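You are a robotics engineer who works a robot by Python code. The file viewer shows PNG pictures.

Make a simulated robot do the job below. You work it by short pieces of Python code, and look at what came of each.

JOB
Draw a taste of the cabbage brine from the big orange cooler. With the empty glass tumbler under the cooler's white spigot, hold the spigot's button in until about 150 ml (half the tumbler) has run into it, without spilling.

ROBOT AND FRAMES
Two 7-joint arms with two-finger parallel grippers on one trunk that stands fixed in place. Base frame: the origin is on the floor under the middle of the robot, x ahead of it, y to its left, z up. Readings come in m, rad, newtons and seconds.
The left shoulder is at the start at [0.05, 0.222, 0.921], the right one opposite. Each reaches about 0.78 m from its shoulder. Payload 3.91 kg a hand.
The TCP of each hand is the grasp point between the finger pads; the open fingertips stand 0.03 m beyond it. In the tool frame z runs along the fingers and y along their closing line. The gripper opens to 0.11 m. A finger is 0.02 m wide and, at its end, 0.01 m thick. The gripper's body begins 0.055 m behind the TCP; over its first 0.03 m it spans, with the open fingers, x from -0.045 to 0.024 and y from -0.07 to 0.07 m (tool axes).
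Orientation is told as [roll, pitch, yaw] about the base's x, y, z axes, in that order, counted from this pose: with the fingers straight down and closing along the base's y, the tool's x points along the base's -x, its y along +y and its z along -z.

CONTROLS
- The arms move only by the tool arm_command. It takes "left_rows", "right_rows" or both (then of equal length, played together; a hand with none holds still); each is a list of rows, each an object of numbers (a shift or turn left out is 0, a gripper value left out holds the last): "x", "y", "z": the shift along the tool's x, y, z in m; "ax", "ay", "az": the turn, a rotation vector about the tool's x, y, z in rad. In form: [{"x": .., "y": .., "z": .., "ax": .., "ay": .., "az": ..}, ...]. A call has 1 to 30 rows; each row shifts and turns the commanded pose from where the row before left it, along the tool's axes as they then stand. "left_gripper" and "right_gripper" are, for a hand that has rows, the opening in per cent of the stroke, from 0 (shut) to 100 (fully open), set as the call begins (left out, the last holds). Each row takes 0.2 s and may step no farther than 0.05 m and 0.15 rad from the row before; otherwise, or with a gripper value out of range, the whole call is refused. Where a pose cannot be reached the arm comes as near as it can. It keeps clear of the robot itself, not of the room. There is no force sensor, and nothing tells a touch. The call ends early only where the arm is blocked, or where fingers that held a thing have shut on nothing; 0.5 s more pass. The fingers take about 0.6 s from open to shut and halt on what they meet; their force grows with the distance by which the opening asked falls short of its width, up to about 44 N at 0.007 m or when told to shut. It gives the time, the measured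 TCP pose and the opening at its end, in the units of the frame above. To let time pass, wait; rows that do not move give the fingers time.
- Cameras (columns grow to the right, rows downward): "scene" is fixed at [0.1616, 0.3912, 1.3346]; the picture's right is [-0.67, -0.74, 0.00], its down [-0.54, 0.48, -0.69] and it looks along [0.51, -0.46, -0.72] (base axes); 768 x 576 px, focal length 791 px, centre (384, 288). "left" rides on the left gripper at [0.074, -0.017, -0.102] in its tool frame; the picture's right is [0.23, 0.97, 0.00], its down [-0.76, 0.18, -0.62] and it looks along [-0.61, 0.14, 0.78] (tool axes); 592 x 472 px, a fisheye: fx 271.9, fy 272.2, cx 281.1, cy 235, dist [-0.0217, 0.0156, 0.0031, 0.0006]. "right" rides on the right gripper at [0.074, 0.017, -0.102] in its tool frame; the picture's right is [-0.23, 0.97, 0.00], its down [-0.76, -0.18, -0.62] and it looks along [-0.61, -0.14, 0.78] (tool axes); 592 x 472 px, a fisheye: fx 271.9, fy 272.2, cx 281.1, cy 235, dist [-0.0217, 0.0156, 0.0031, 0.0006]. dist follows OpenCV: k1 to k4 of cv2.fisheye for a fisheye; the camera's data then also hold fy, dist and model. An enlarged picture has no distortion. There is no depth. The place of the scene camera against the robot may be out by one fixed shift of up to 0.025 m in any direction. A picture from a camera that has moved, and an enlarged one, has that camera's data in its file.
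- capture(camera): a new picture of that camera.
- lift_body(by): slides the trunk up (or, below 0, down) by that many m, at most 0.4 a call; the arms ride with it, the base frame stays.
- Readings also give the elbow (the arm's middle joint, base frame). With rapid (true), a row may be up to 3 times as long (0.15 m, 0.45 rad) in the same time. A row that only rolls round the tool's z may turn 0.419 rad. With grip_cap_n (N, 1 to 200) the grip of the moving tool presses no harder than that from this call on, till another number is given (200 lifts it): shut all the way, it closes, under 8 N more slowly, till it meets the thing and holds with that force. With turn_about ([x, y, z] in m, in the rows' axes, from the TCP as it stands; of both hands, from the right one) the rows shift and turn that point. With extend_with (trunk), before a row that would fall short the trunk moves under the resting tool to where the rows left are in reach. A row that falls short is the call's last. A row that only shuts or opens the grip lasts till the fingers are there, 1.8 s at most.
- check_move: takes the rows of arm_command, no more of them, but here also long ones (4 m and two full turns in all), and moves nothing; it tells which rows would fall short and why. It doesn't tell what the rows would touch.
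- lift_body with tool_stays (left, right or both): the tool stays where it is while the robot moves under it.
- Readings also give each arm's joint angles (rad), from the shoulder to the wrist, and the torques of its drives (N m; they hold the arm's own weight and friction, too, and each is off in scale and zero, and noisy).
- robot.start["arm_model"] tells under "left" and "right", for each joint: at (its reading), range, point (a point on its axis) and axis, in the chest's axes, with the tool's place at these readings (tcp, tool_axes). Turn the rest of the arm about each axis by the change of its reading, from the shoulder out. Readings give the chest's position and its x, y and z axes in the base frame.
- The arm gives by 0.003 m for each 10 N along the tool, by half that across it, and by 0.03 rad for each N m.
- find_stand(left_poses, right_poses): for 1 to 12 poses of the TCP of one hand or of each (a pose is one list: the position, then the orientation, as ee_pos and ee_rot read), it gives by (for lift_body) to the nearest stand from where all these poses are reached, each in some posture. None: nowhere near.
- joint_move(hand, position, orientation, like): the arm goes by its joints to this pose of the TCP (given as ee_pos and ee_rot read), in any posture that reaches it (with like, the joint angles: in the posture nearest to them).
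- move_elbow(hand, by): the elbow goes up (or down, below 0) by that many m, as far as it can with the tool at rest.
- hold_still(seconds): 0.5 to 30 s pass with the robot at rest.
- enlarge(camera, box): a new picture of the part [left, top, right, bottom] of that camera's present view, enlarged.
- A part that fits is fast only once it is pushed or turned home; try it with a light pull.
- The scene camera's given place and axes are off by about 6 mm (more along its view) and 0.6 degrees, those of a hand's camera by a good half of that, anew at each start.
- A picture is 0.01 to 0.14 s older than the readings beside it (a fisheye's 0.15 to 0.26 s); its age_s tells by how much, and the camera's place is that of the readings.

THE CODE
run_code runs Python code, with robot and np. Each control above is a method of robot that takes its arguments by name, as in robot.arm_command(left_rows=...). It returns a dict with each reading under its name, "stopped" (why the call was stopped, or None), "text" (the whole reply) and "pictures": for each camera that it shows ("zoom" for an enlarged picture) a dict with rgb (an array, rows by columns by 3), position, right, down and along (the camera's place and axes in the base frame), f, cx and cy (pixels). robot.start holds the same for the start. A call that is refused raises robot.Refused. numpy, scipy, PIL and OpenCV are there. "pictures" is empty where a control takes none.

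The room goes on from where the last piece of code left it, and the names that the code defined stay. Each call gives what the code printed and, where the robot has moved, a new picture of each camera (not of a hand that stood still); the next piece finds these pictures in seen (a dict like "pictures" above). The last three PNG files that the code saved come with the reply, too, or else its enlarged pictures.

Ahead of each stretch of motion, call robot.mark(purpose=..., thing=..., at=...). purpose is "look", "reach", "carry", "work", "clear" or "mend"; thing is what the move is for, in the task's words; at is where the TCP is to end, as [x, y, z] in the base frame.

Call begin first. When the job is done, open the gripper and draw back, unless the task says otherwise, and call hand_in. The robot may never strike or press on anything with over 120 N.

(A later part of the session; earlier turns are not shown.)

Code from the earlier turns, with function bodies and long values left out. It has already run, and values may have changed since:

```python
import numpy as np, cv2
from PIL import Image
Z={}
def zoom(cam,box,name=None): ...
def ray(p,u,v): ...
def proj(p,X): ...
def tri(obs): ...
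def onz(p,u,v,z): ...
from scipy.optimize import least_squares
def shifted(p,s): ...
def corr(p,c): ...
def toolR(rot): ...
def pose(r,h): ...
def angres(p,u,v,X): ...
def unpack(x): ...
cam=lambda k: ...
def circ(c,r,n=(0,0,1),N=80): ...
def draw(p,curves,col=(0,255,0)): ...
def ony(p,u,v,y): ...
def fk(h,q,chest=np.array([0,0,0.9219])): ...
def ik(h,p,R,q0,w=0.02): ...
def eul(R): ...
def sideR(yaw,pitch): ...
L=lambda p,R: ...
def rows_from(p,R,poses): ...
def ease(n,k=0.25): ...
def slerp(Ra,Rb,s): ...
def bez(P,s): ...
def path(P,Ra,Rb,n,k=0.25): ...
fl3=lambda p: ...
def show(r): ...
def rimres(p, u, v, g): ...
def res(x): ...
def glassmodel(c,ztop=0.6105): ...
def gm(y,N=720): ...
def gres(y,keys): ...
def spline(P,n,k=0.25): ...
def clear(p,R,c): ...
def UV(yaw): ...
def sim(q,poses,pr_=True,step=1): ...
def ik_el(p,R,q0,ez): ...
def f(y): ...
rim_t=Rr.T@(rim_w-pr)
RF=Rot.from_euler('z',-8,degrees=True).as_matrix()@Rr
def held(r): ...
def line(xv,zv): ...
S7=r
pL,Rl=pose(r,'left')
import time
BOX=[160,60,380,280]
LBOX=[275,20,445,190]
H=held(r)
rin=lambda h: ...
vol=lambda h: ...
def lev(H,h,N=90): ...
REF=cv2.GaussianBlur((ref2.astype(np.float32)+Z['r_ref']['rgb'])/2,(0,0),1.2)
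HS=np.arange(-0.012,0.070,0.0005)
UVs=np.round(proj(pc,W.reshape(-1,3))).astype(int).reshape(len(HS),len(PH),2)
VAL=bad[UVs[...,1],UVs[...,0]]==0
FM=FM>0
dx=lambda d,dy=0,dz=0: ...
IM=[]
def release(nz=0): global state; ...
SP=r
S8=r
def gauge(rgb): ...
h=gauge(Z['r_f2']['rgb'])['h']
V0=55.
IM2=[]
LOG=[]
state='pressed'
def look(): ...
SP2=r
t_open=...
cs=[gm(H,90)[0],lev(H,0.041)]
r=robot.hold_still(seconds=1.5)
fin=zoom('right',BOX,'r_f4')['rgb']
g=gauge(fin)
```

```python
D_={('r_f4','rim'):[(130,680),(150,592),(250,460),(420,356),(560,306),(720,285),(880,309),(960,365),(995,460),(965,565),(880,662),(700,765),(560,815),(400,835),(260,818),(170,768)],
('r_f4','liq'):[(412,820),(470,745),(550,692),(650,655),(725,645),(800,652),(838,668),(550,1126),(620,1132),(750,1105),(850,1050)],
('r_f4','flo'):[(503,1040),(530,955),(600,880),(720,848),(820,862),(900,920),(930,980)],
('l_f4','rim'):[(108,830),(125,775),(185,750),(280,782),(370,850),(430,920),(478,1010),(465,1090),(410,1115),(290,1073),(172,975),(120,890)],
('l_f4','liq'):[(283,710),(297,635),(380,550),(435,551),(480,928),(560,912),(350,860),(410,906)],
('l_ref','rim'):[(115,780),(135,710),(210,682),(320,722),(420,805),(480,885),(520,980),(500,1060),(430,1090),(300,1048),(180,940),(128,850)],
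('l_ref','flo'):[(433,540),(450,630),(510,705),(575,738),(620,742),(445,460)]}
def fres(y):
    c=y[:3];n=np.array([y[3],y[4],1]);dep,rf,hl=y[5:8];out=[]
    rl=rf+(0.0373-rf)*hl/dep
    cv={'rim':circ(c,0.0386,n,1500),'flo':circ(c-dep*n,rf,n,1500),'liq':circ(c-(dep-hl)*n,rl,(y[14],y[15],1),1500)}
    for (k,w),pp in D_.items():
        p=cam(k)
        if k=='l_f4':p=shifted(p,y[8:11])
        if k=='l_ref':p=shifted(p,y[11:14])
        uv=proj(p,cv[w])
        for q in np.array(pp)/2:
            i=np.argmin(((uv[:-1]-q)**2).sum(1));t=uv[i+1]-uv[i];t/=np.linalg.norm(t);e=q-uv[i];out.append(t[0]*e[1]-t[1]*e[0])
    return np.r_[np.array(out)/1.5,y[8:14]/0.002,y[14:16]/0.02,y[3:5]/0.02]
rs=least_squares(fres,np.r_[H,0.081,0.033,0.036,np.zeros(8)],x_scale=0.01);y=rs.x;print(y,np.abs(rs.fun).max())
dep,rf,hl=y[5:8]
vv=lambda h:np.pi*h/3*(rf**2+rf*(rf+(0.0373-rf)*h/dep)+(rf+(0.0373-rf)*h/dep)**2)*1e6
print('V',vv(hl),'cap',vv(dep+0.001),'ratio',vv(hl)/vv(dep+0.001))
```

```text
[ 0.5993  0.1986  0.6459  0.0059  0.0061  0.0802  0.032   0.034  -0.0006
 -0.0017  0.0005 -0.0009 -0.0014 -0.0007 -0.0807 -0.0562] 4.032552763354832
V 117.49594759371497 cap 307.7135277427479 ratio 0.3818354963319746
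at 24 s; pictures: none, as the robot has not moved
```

```python
robot.mark(purpose='work',thing="spigot's button",at=fl3(pL+[0.0175,0,0]))
r=robot.arm_command(left_rows=[dx(0.0145),dx(0.009),dx(0.0055),dx(0.003),{'x':0.0},{'x':0.0},dx(-0.02),dx(-0.012)]);show(r)
if r['left_ee_pos'][0]>0.56: r=release();show(r)
pL2,Rl2=pose(r,'left');pcl=np.array([0.47,0.29,0.775])
robot.mark(purpose='clear',thing="spigot's button",at=fl3(pcl))
r=robot.arm_command(left_rows=rows_from(pL2,Rl2,path([pL2,pL2-[0.04,0,0],pcl],Rl2,Rl2,7,0.35)));show(r);S11=r
fin=zoom('right',BOX,'r_f5')['rgb'];print('final',gauge(fin));zoom('scene',[165,370,305,510],'s_f5');zoom('left',[225,30,365,170],'l_f5')
def model(hl,y=y):
    c=y[:3];n=np.array([y[3],y[4],1]);dep,rf=y[5:7]
    return [circ(c,0.0386,n,90),circ(c-(dep-hl)*n,rf+(0.0373-rf)*hl/dep,(0,0,1),90)]
print(vv(0.0427))
Image.fromarray(np.hstack([draw(cam(k),model(0.0427),(0,0,255))[:576] for k in('r_f5','l_f5','s_f5')])).save('a.png')
```

```text
stopped: None t 26.3
left [0.5436, 0.2074, 0.7272] [-0.734, -0.728, 0.541] 0.0 q [1.63, 1.107, -1.604, 1.995, 0.986, -0.754, 1.408] tq [10.81, 0.01, 6.52, -0.35, -0.3, 0.61, -0.08] el [0.2018, 0.4768, 0.8318]
right [0.5905, 0.187, 0.6058] [0.002, 1.325, -2.198] 0.0755 q [0.958, -0.07, -1.114, 1.011, -2.258, 0.279, -0.087] tq [15.39, -4.72, 5.84, 5.74, 0.01, -1.78, -0.05] el [0.2957, -0.1839, 0.6601]
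chest [0.0004, 0.0004, 0.8203]
stopped: None t 28.1
left [0.4723, 0.2906, 0.7748] [-0.734, -0.73, 0.539] 0.0 q [1.717, 1.484, -1.506, 2.162, 1.356, -0.805, 1.054] tq [7.12, -1.33, 6.15, -0.89, -0.16, 0.67, -0.14] el [0.0954, 0.5184, 0.8286]
right [0.5905, 0.1871, 0.6058] [0.002, 1.325, -2.198] 0.0755 q [0.958, -0.07, -1.114, 1.011, -2.258, 0.279, -0.087] tq [15.26, -5.0, 5.76, 5.75, 0.07, -1.81, -0.06] el [0.2957, -0.1839, 0.6601]
chest [0.0004, 0.0004, 0.8203]
final {'h': 0.0433, 'V': 158.1, 'conf': 0.94, 'floor': 122.7, 'stream': 14.1, 'bg': 1.0}
150.1432001125162
at 28 s; pictures: scene, left, a.png
```

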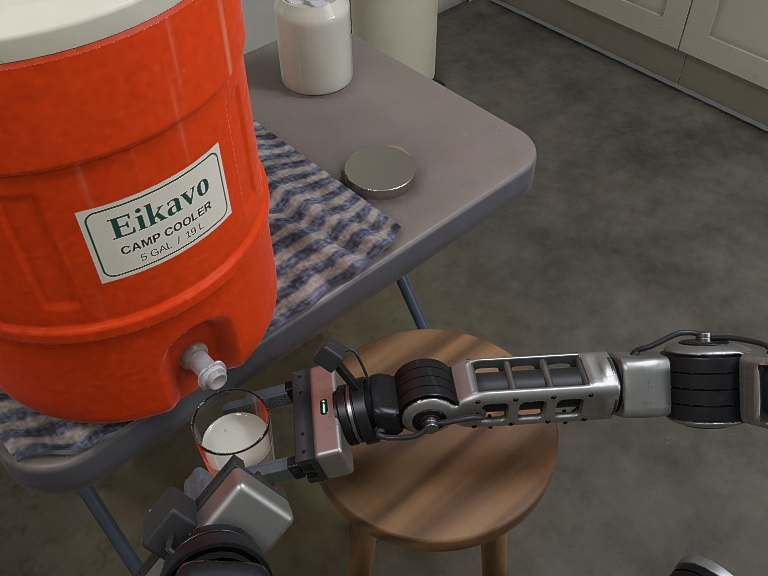

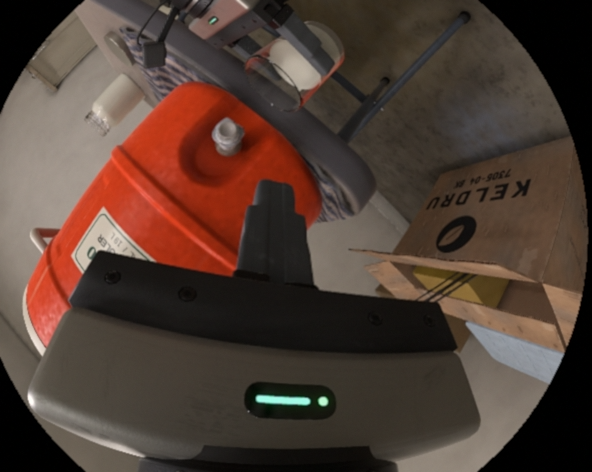

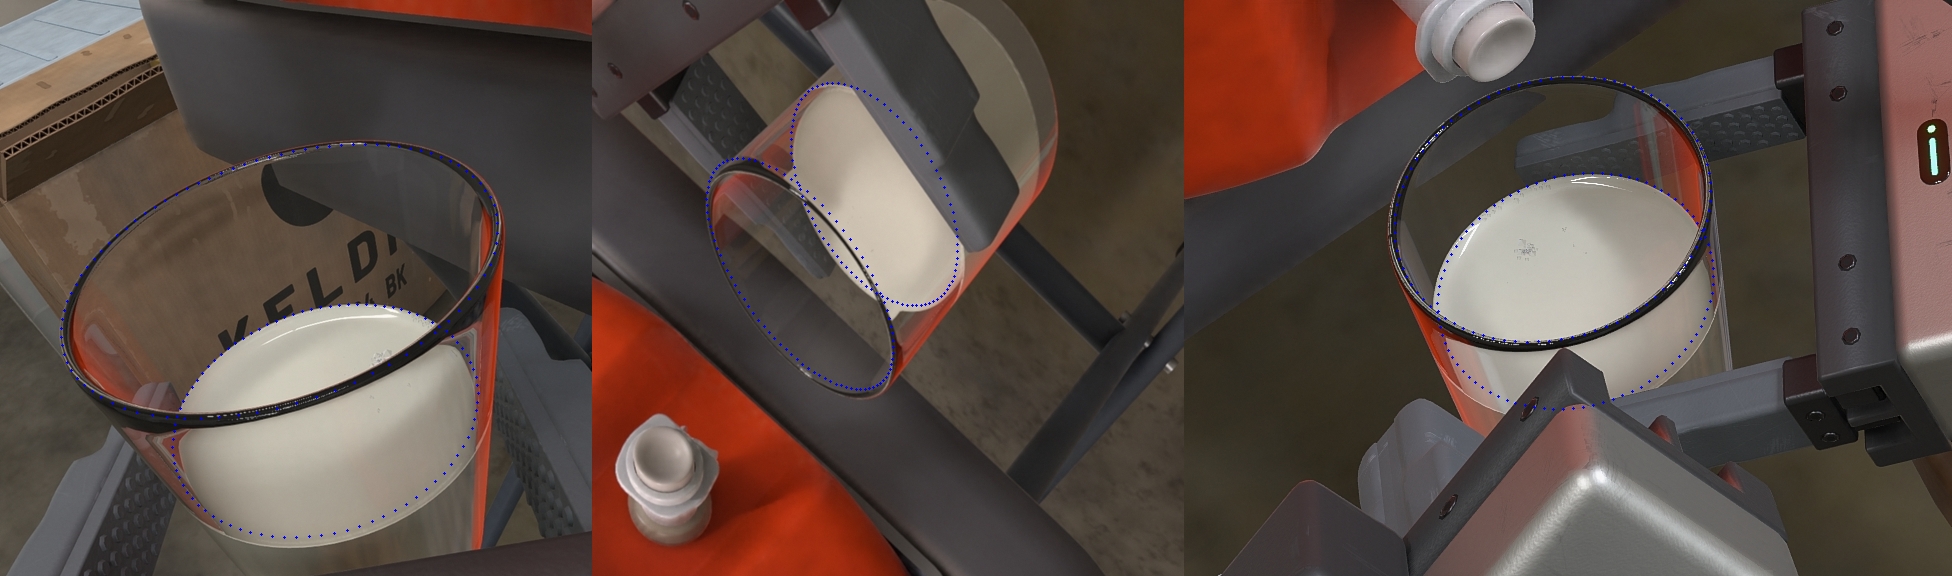

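```python
pr,Rr=pose(r,'right')
rim_now=pr+Rr@rim_t
RP=RF.copy()
rim_end=np.array([0.566,0.046,0.6098])
Pc=[rim_now,rim_now+[-0.025,-0.04,0],[0.566,0.046,rim_now[2]+0.01],[0.566,0.046,rim_now[2]-0.01],rim_end]
ps=[(bez(Pc,s)-slerp(Rr,RP,s)@rim_t,slerp(Rr,RP,s)) for s in ease(15,0.3)]
back=[(ps[-1][0]-0.10*RP[:,2]+[0,0,0.02],RP)]
ck=robot.check_move(right_rows=rows_from(pr,Rr,ps+back))['text'];print(ck)
assert 'every row is in reach' in ck
robot.mark(purpose='carry',thing='glass tumbler',at=fl3(ps[-1][0]))
r=robot.arm_command(right_rows=rows_from(pr,Rr,ps));show(r);print(ps[-1][0],eul(RP))
zoom('right',BOX,'r_p');zoom('scene',[300,330,450,460],'s_p');zoom('left',[130,0,290,70],'l_p')
```

```text
every row is in reach
stopped: None t 31.3
left [0.4725, 0.2903, 0.775] [-0.734, -0.73, 0.539] 0.0 q [1.719, 1.482, -1.506, 2.162, 1.356, -0.806, 1.054] tq [7.06, -1.01, 6.0, -0.36, -0.26, 0.78, -0.13] el [0.0954, 0.5184, 0.8286]
right [0.5589, 0.0318, 0.5733] [-0.004, 1.33, -2.192] 0.0755 q [0.859, 0.452, -1.203, 1.47, -1.998, 0.192, -0.204] tq [14.11, -0.46, 7.62, 4.48, 0.09, -1.79, -0.09] el [0.2601, -0.3348, 0.6477]
chest [0.0004, 0.0003, 0.8197]
[0.5571 0.0319 0.5714] [-0.007   1.328  -2.1996]
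at 31 s; pictures: scene, right, 115_zoom.png, 116_zoom.png, 117_zoom.png
```

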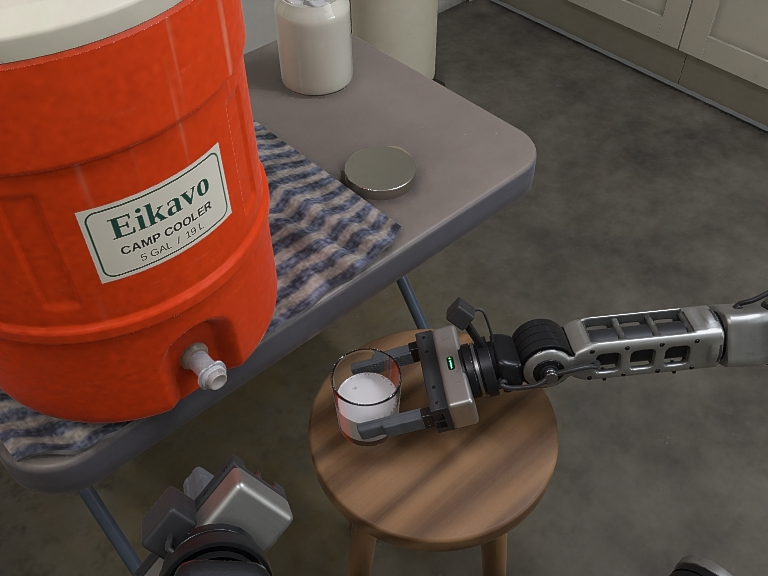

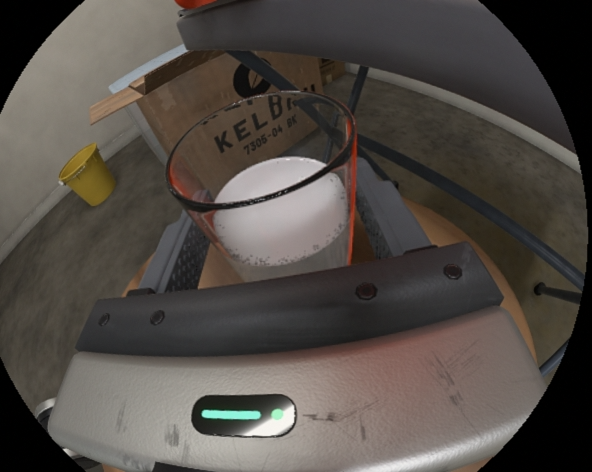

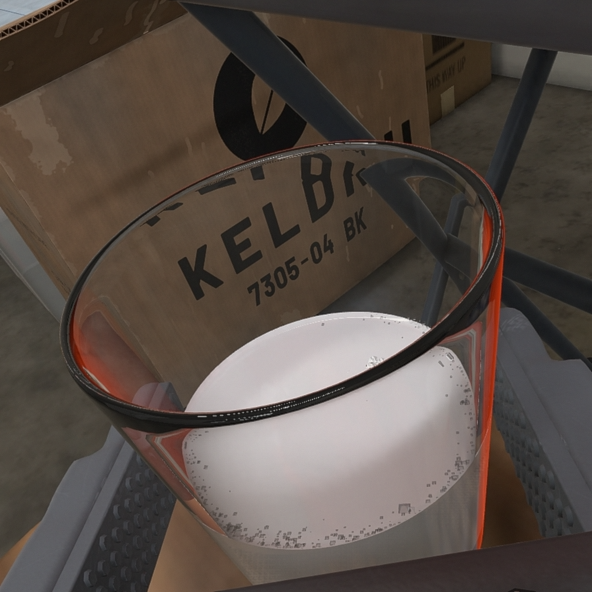

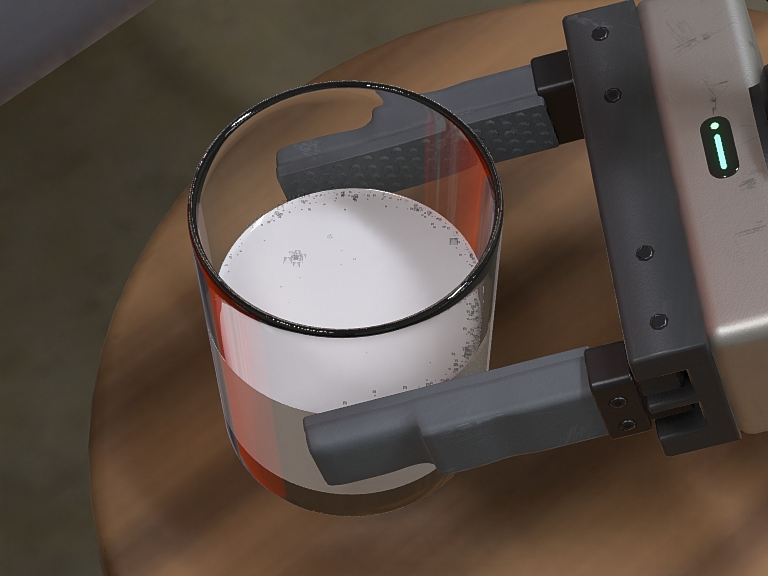

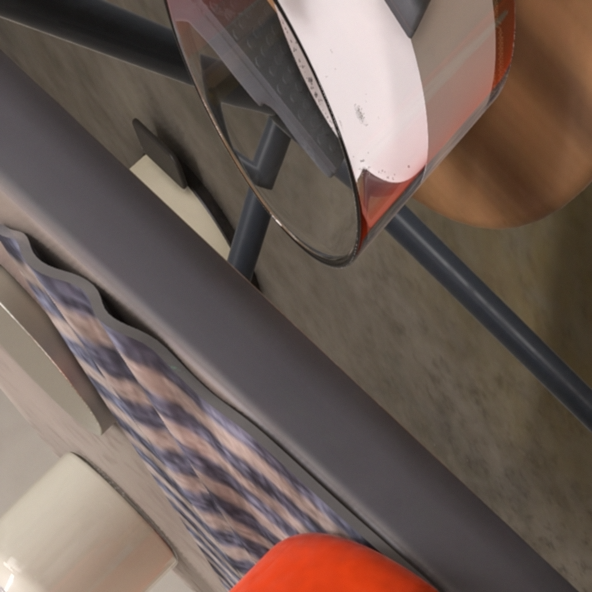

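```python
pr,Rr=pose(r,'right')
r=robot.arm_command(right_rows=rows_from(pr,Rr,[(pr-[0,0,0.0018],Rr)]));show(r)
pr,Rr=pose(r,'right')
pend=pr-0.115*Rr[:,2]+[0,0,0.035]
robot.mark(purpose='clear',thing='glass tumbler',at=fl3(pend))
ps=[(pr,Rr)]*3+path([pr,pr-0.075*Rr[:,2],pend],Rr,Rr,7,0.35)
r=robot.arm_command(right_rows=[{'x':0.0}],right_gripper=100);print(r['right_grip_width'])
assert r['right_grip_width']>0.1
rr=rows_from(pr,Rr,ps[3:])
r=robot.arm_command(right_rows=rr,left_rows=[{'x':0.0}]*len(rr),left_gripper=100);show(r)
zoom('right',[200,70,360,230],'r_e');zoom('scene',[300,330,450,460],'s_e');zoom('scene',[100,300,340,480],'s_e2')
```

```text
stopped: None t 31.6
left [0.4724, 0.2903, 0.775] [-0.734, -0.73, 0.539] 0.0 q [1.719, 1.482, -1.506, 2.162, 1.356, -0.806, 1.054] tq [6.54, -1.02, 6.06, -0.51, -0.2, 0.83, -0.08] el [0.0954, 0.5184, 0.8286]
right [0.5588, 0.0311, 0.572] [-0.005, 1.329, -2.194] 0.0755 q [0.86, 0.452, -1.208, 1.466, -1.991, 0.187, -0.209] tq [13.82, -0.53, 6.83, 4.06, 0.05, -1.55, -0.09] el [0.2618, -0.3373, 0.6482]
chest [0.0003, 0.0003, 0.8198]
0.1101
stopped: None t 34.1
left [0.4729, 0.2912, 0.7751] [-0.734, -0.73, 0.539] 0.11 q [1.719, 1.484, -1.504, 2.162, 1.36, -0.806, 1.052] tq [6.85, -0.75, 5.83, -0.81, -0.3, 0.77, -0.08] el [0.0954, 0.5184, 0.8286]
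right [0.4935, -0.0592, 0.6347] [-0.007, 1.329, -2.195] 0.1101 q [0.728, 0.822, -1.007, 1.932, -2.032, 0.321, -0.08] tq [10.2, 2.8, 6.13, 3.02, 0.06, -1.05, -0.08] el [0.2005, -0.4264, 0.6654]
chest [0.0002, 0.0003, 0.8197]
at 34 s; pictures: scene, right, left, 122_zoom.png, 123_zoom.png, 124_zoom.png
```

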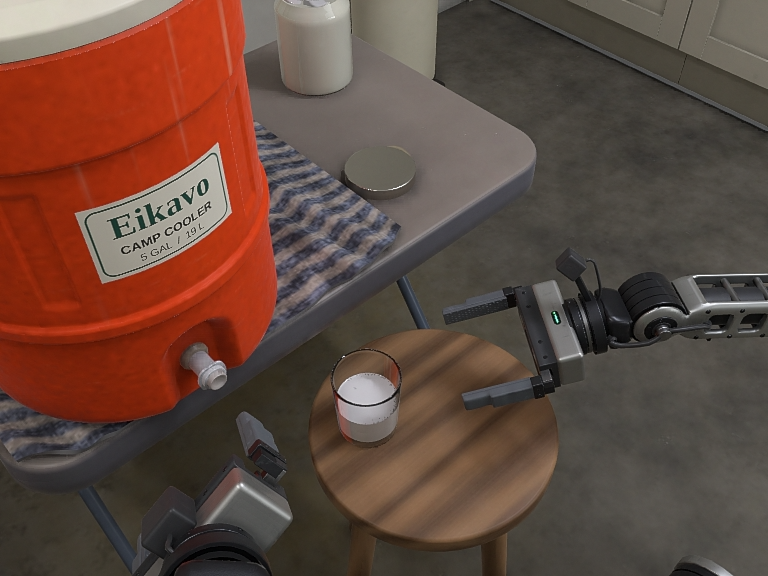

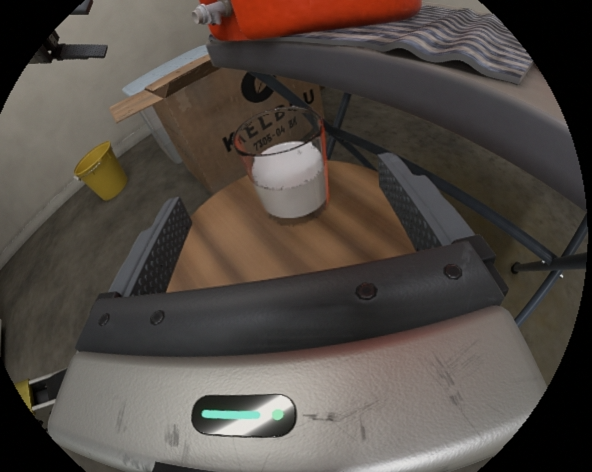

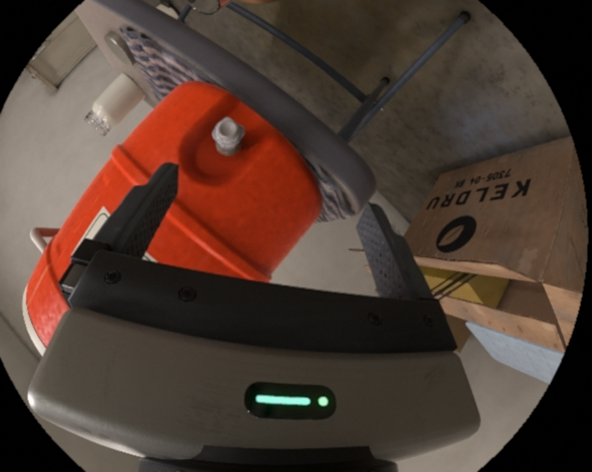

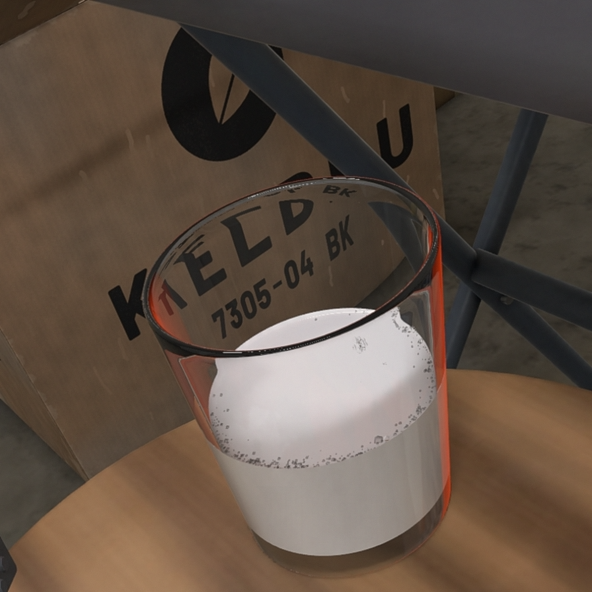

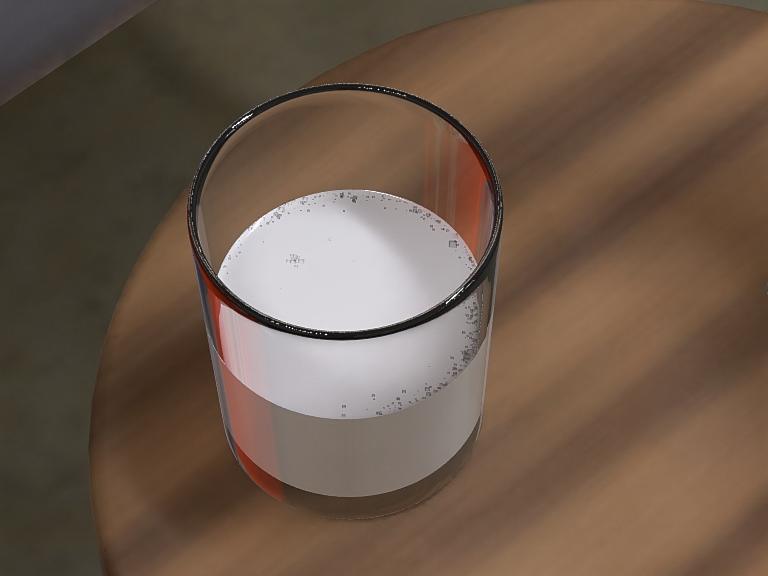

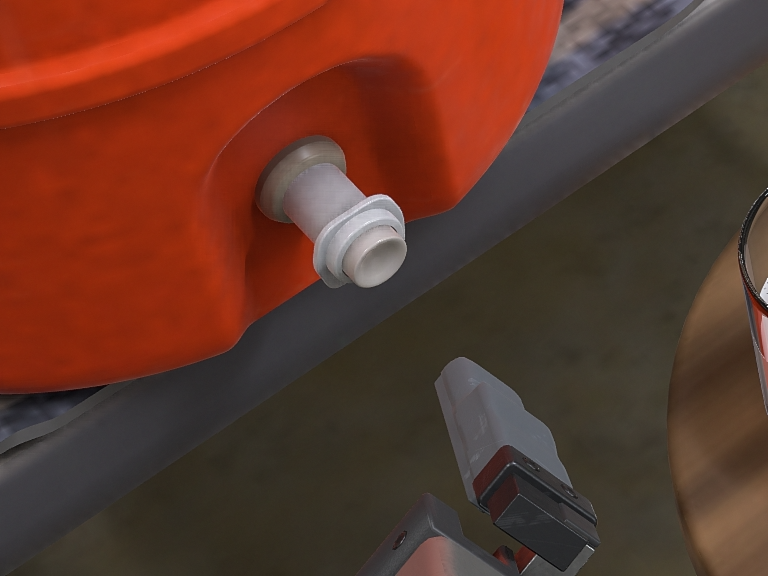

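Request:
hand_in()

```text
Handed in.
```

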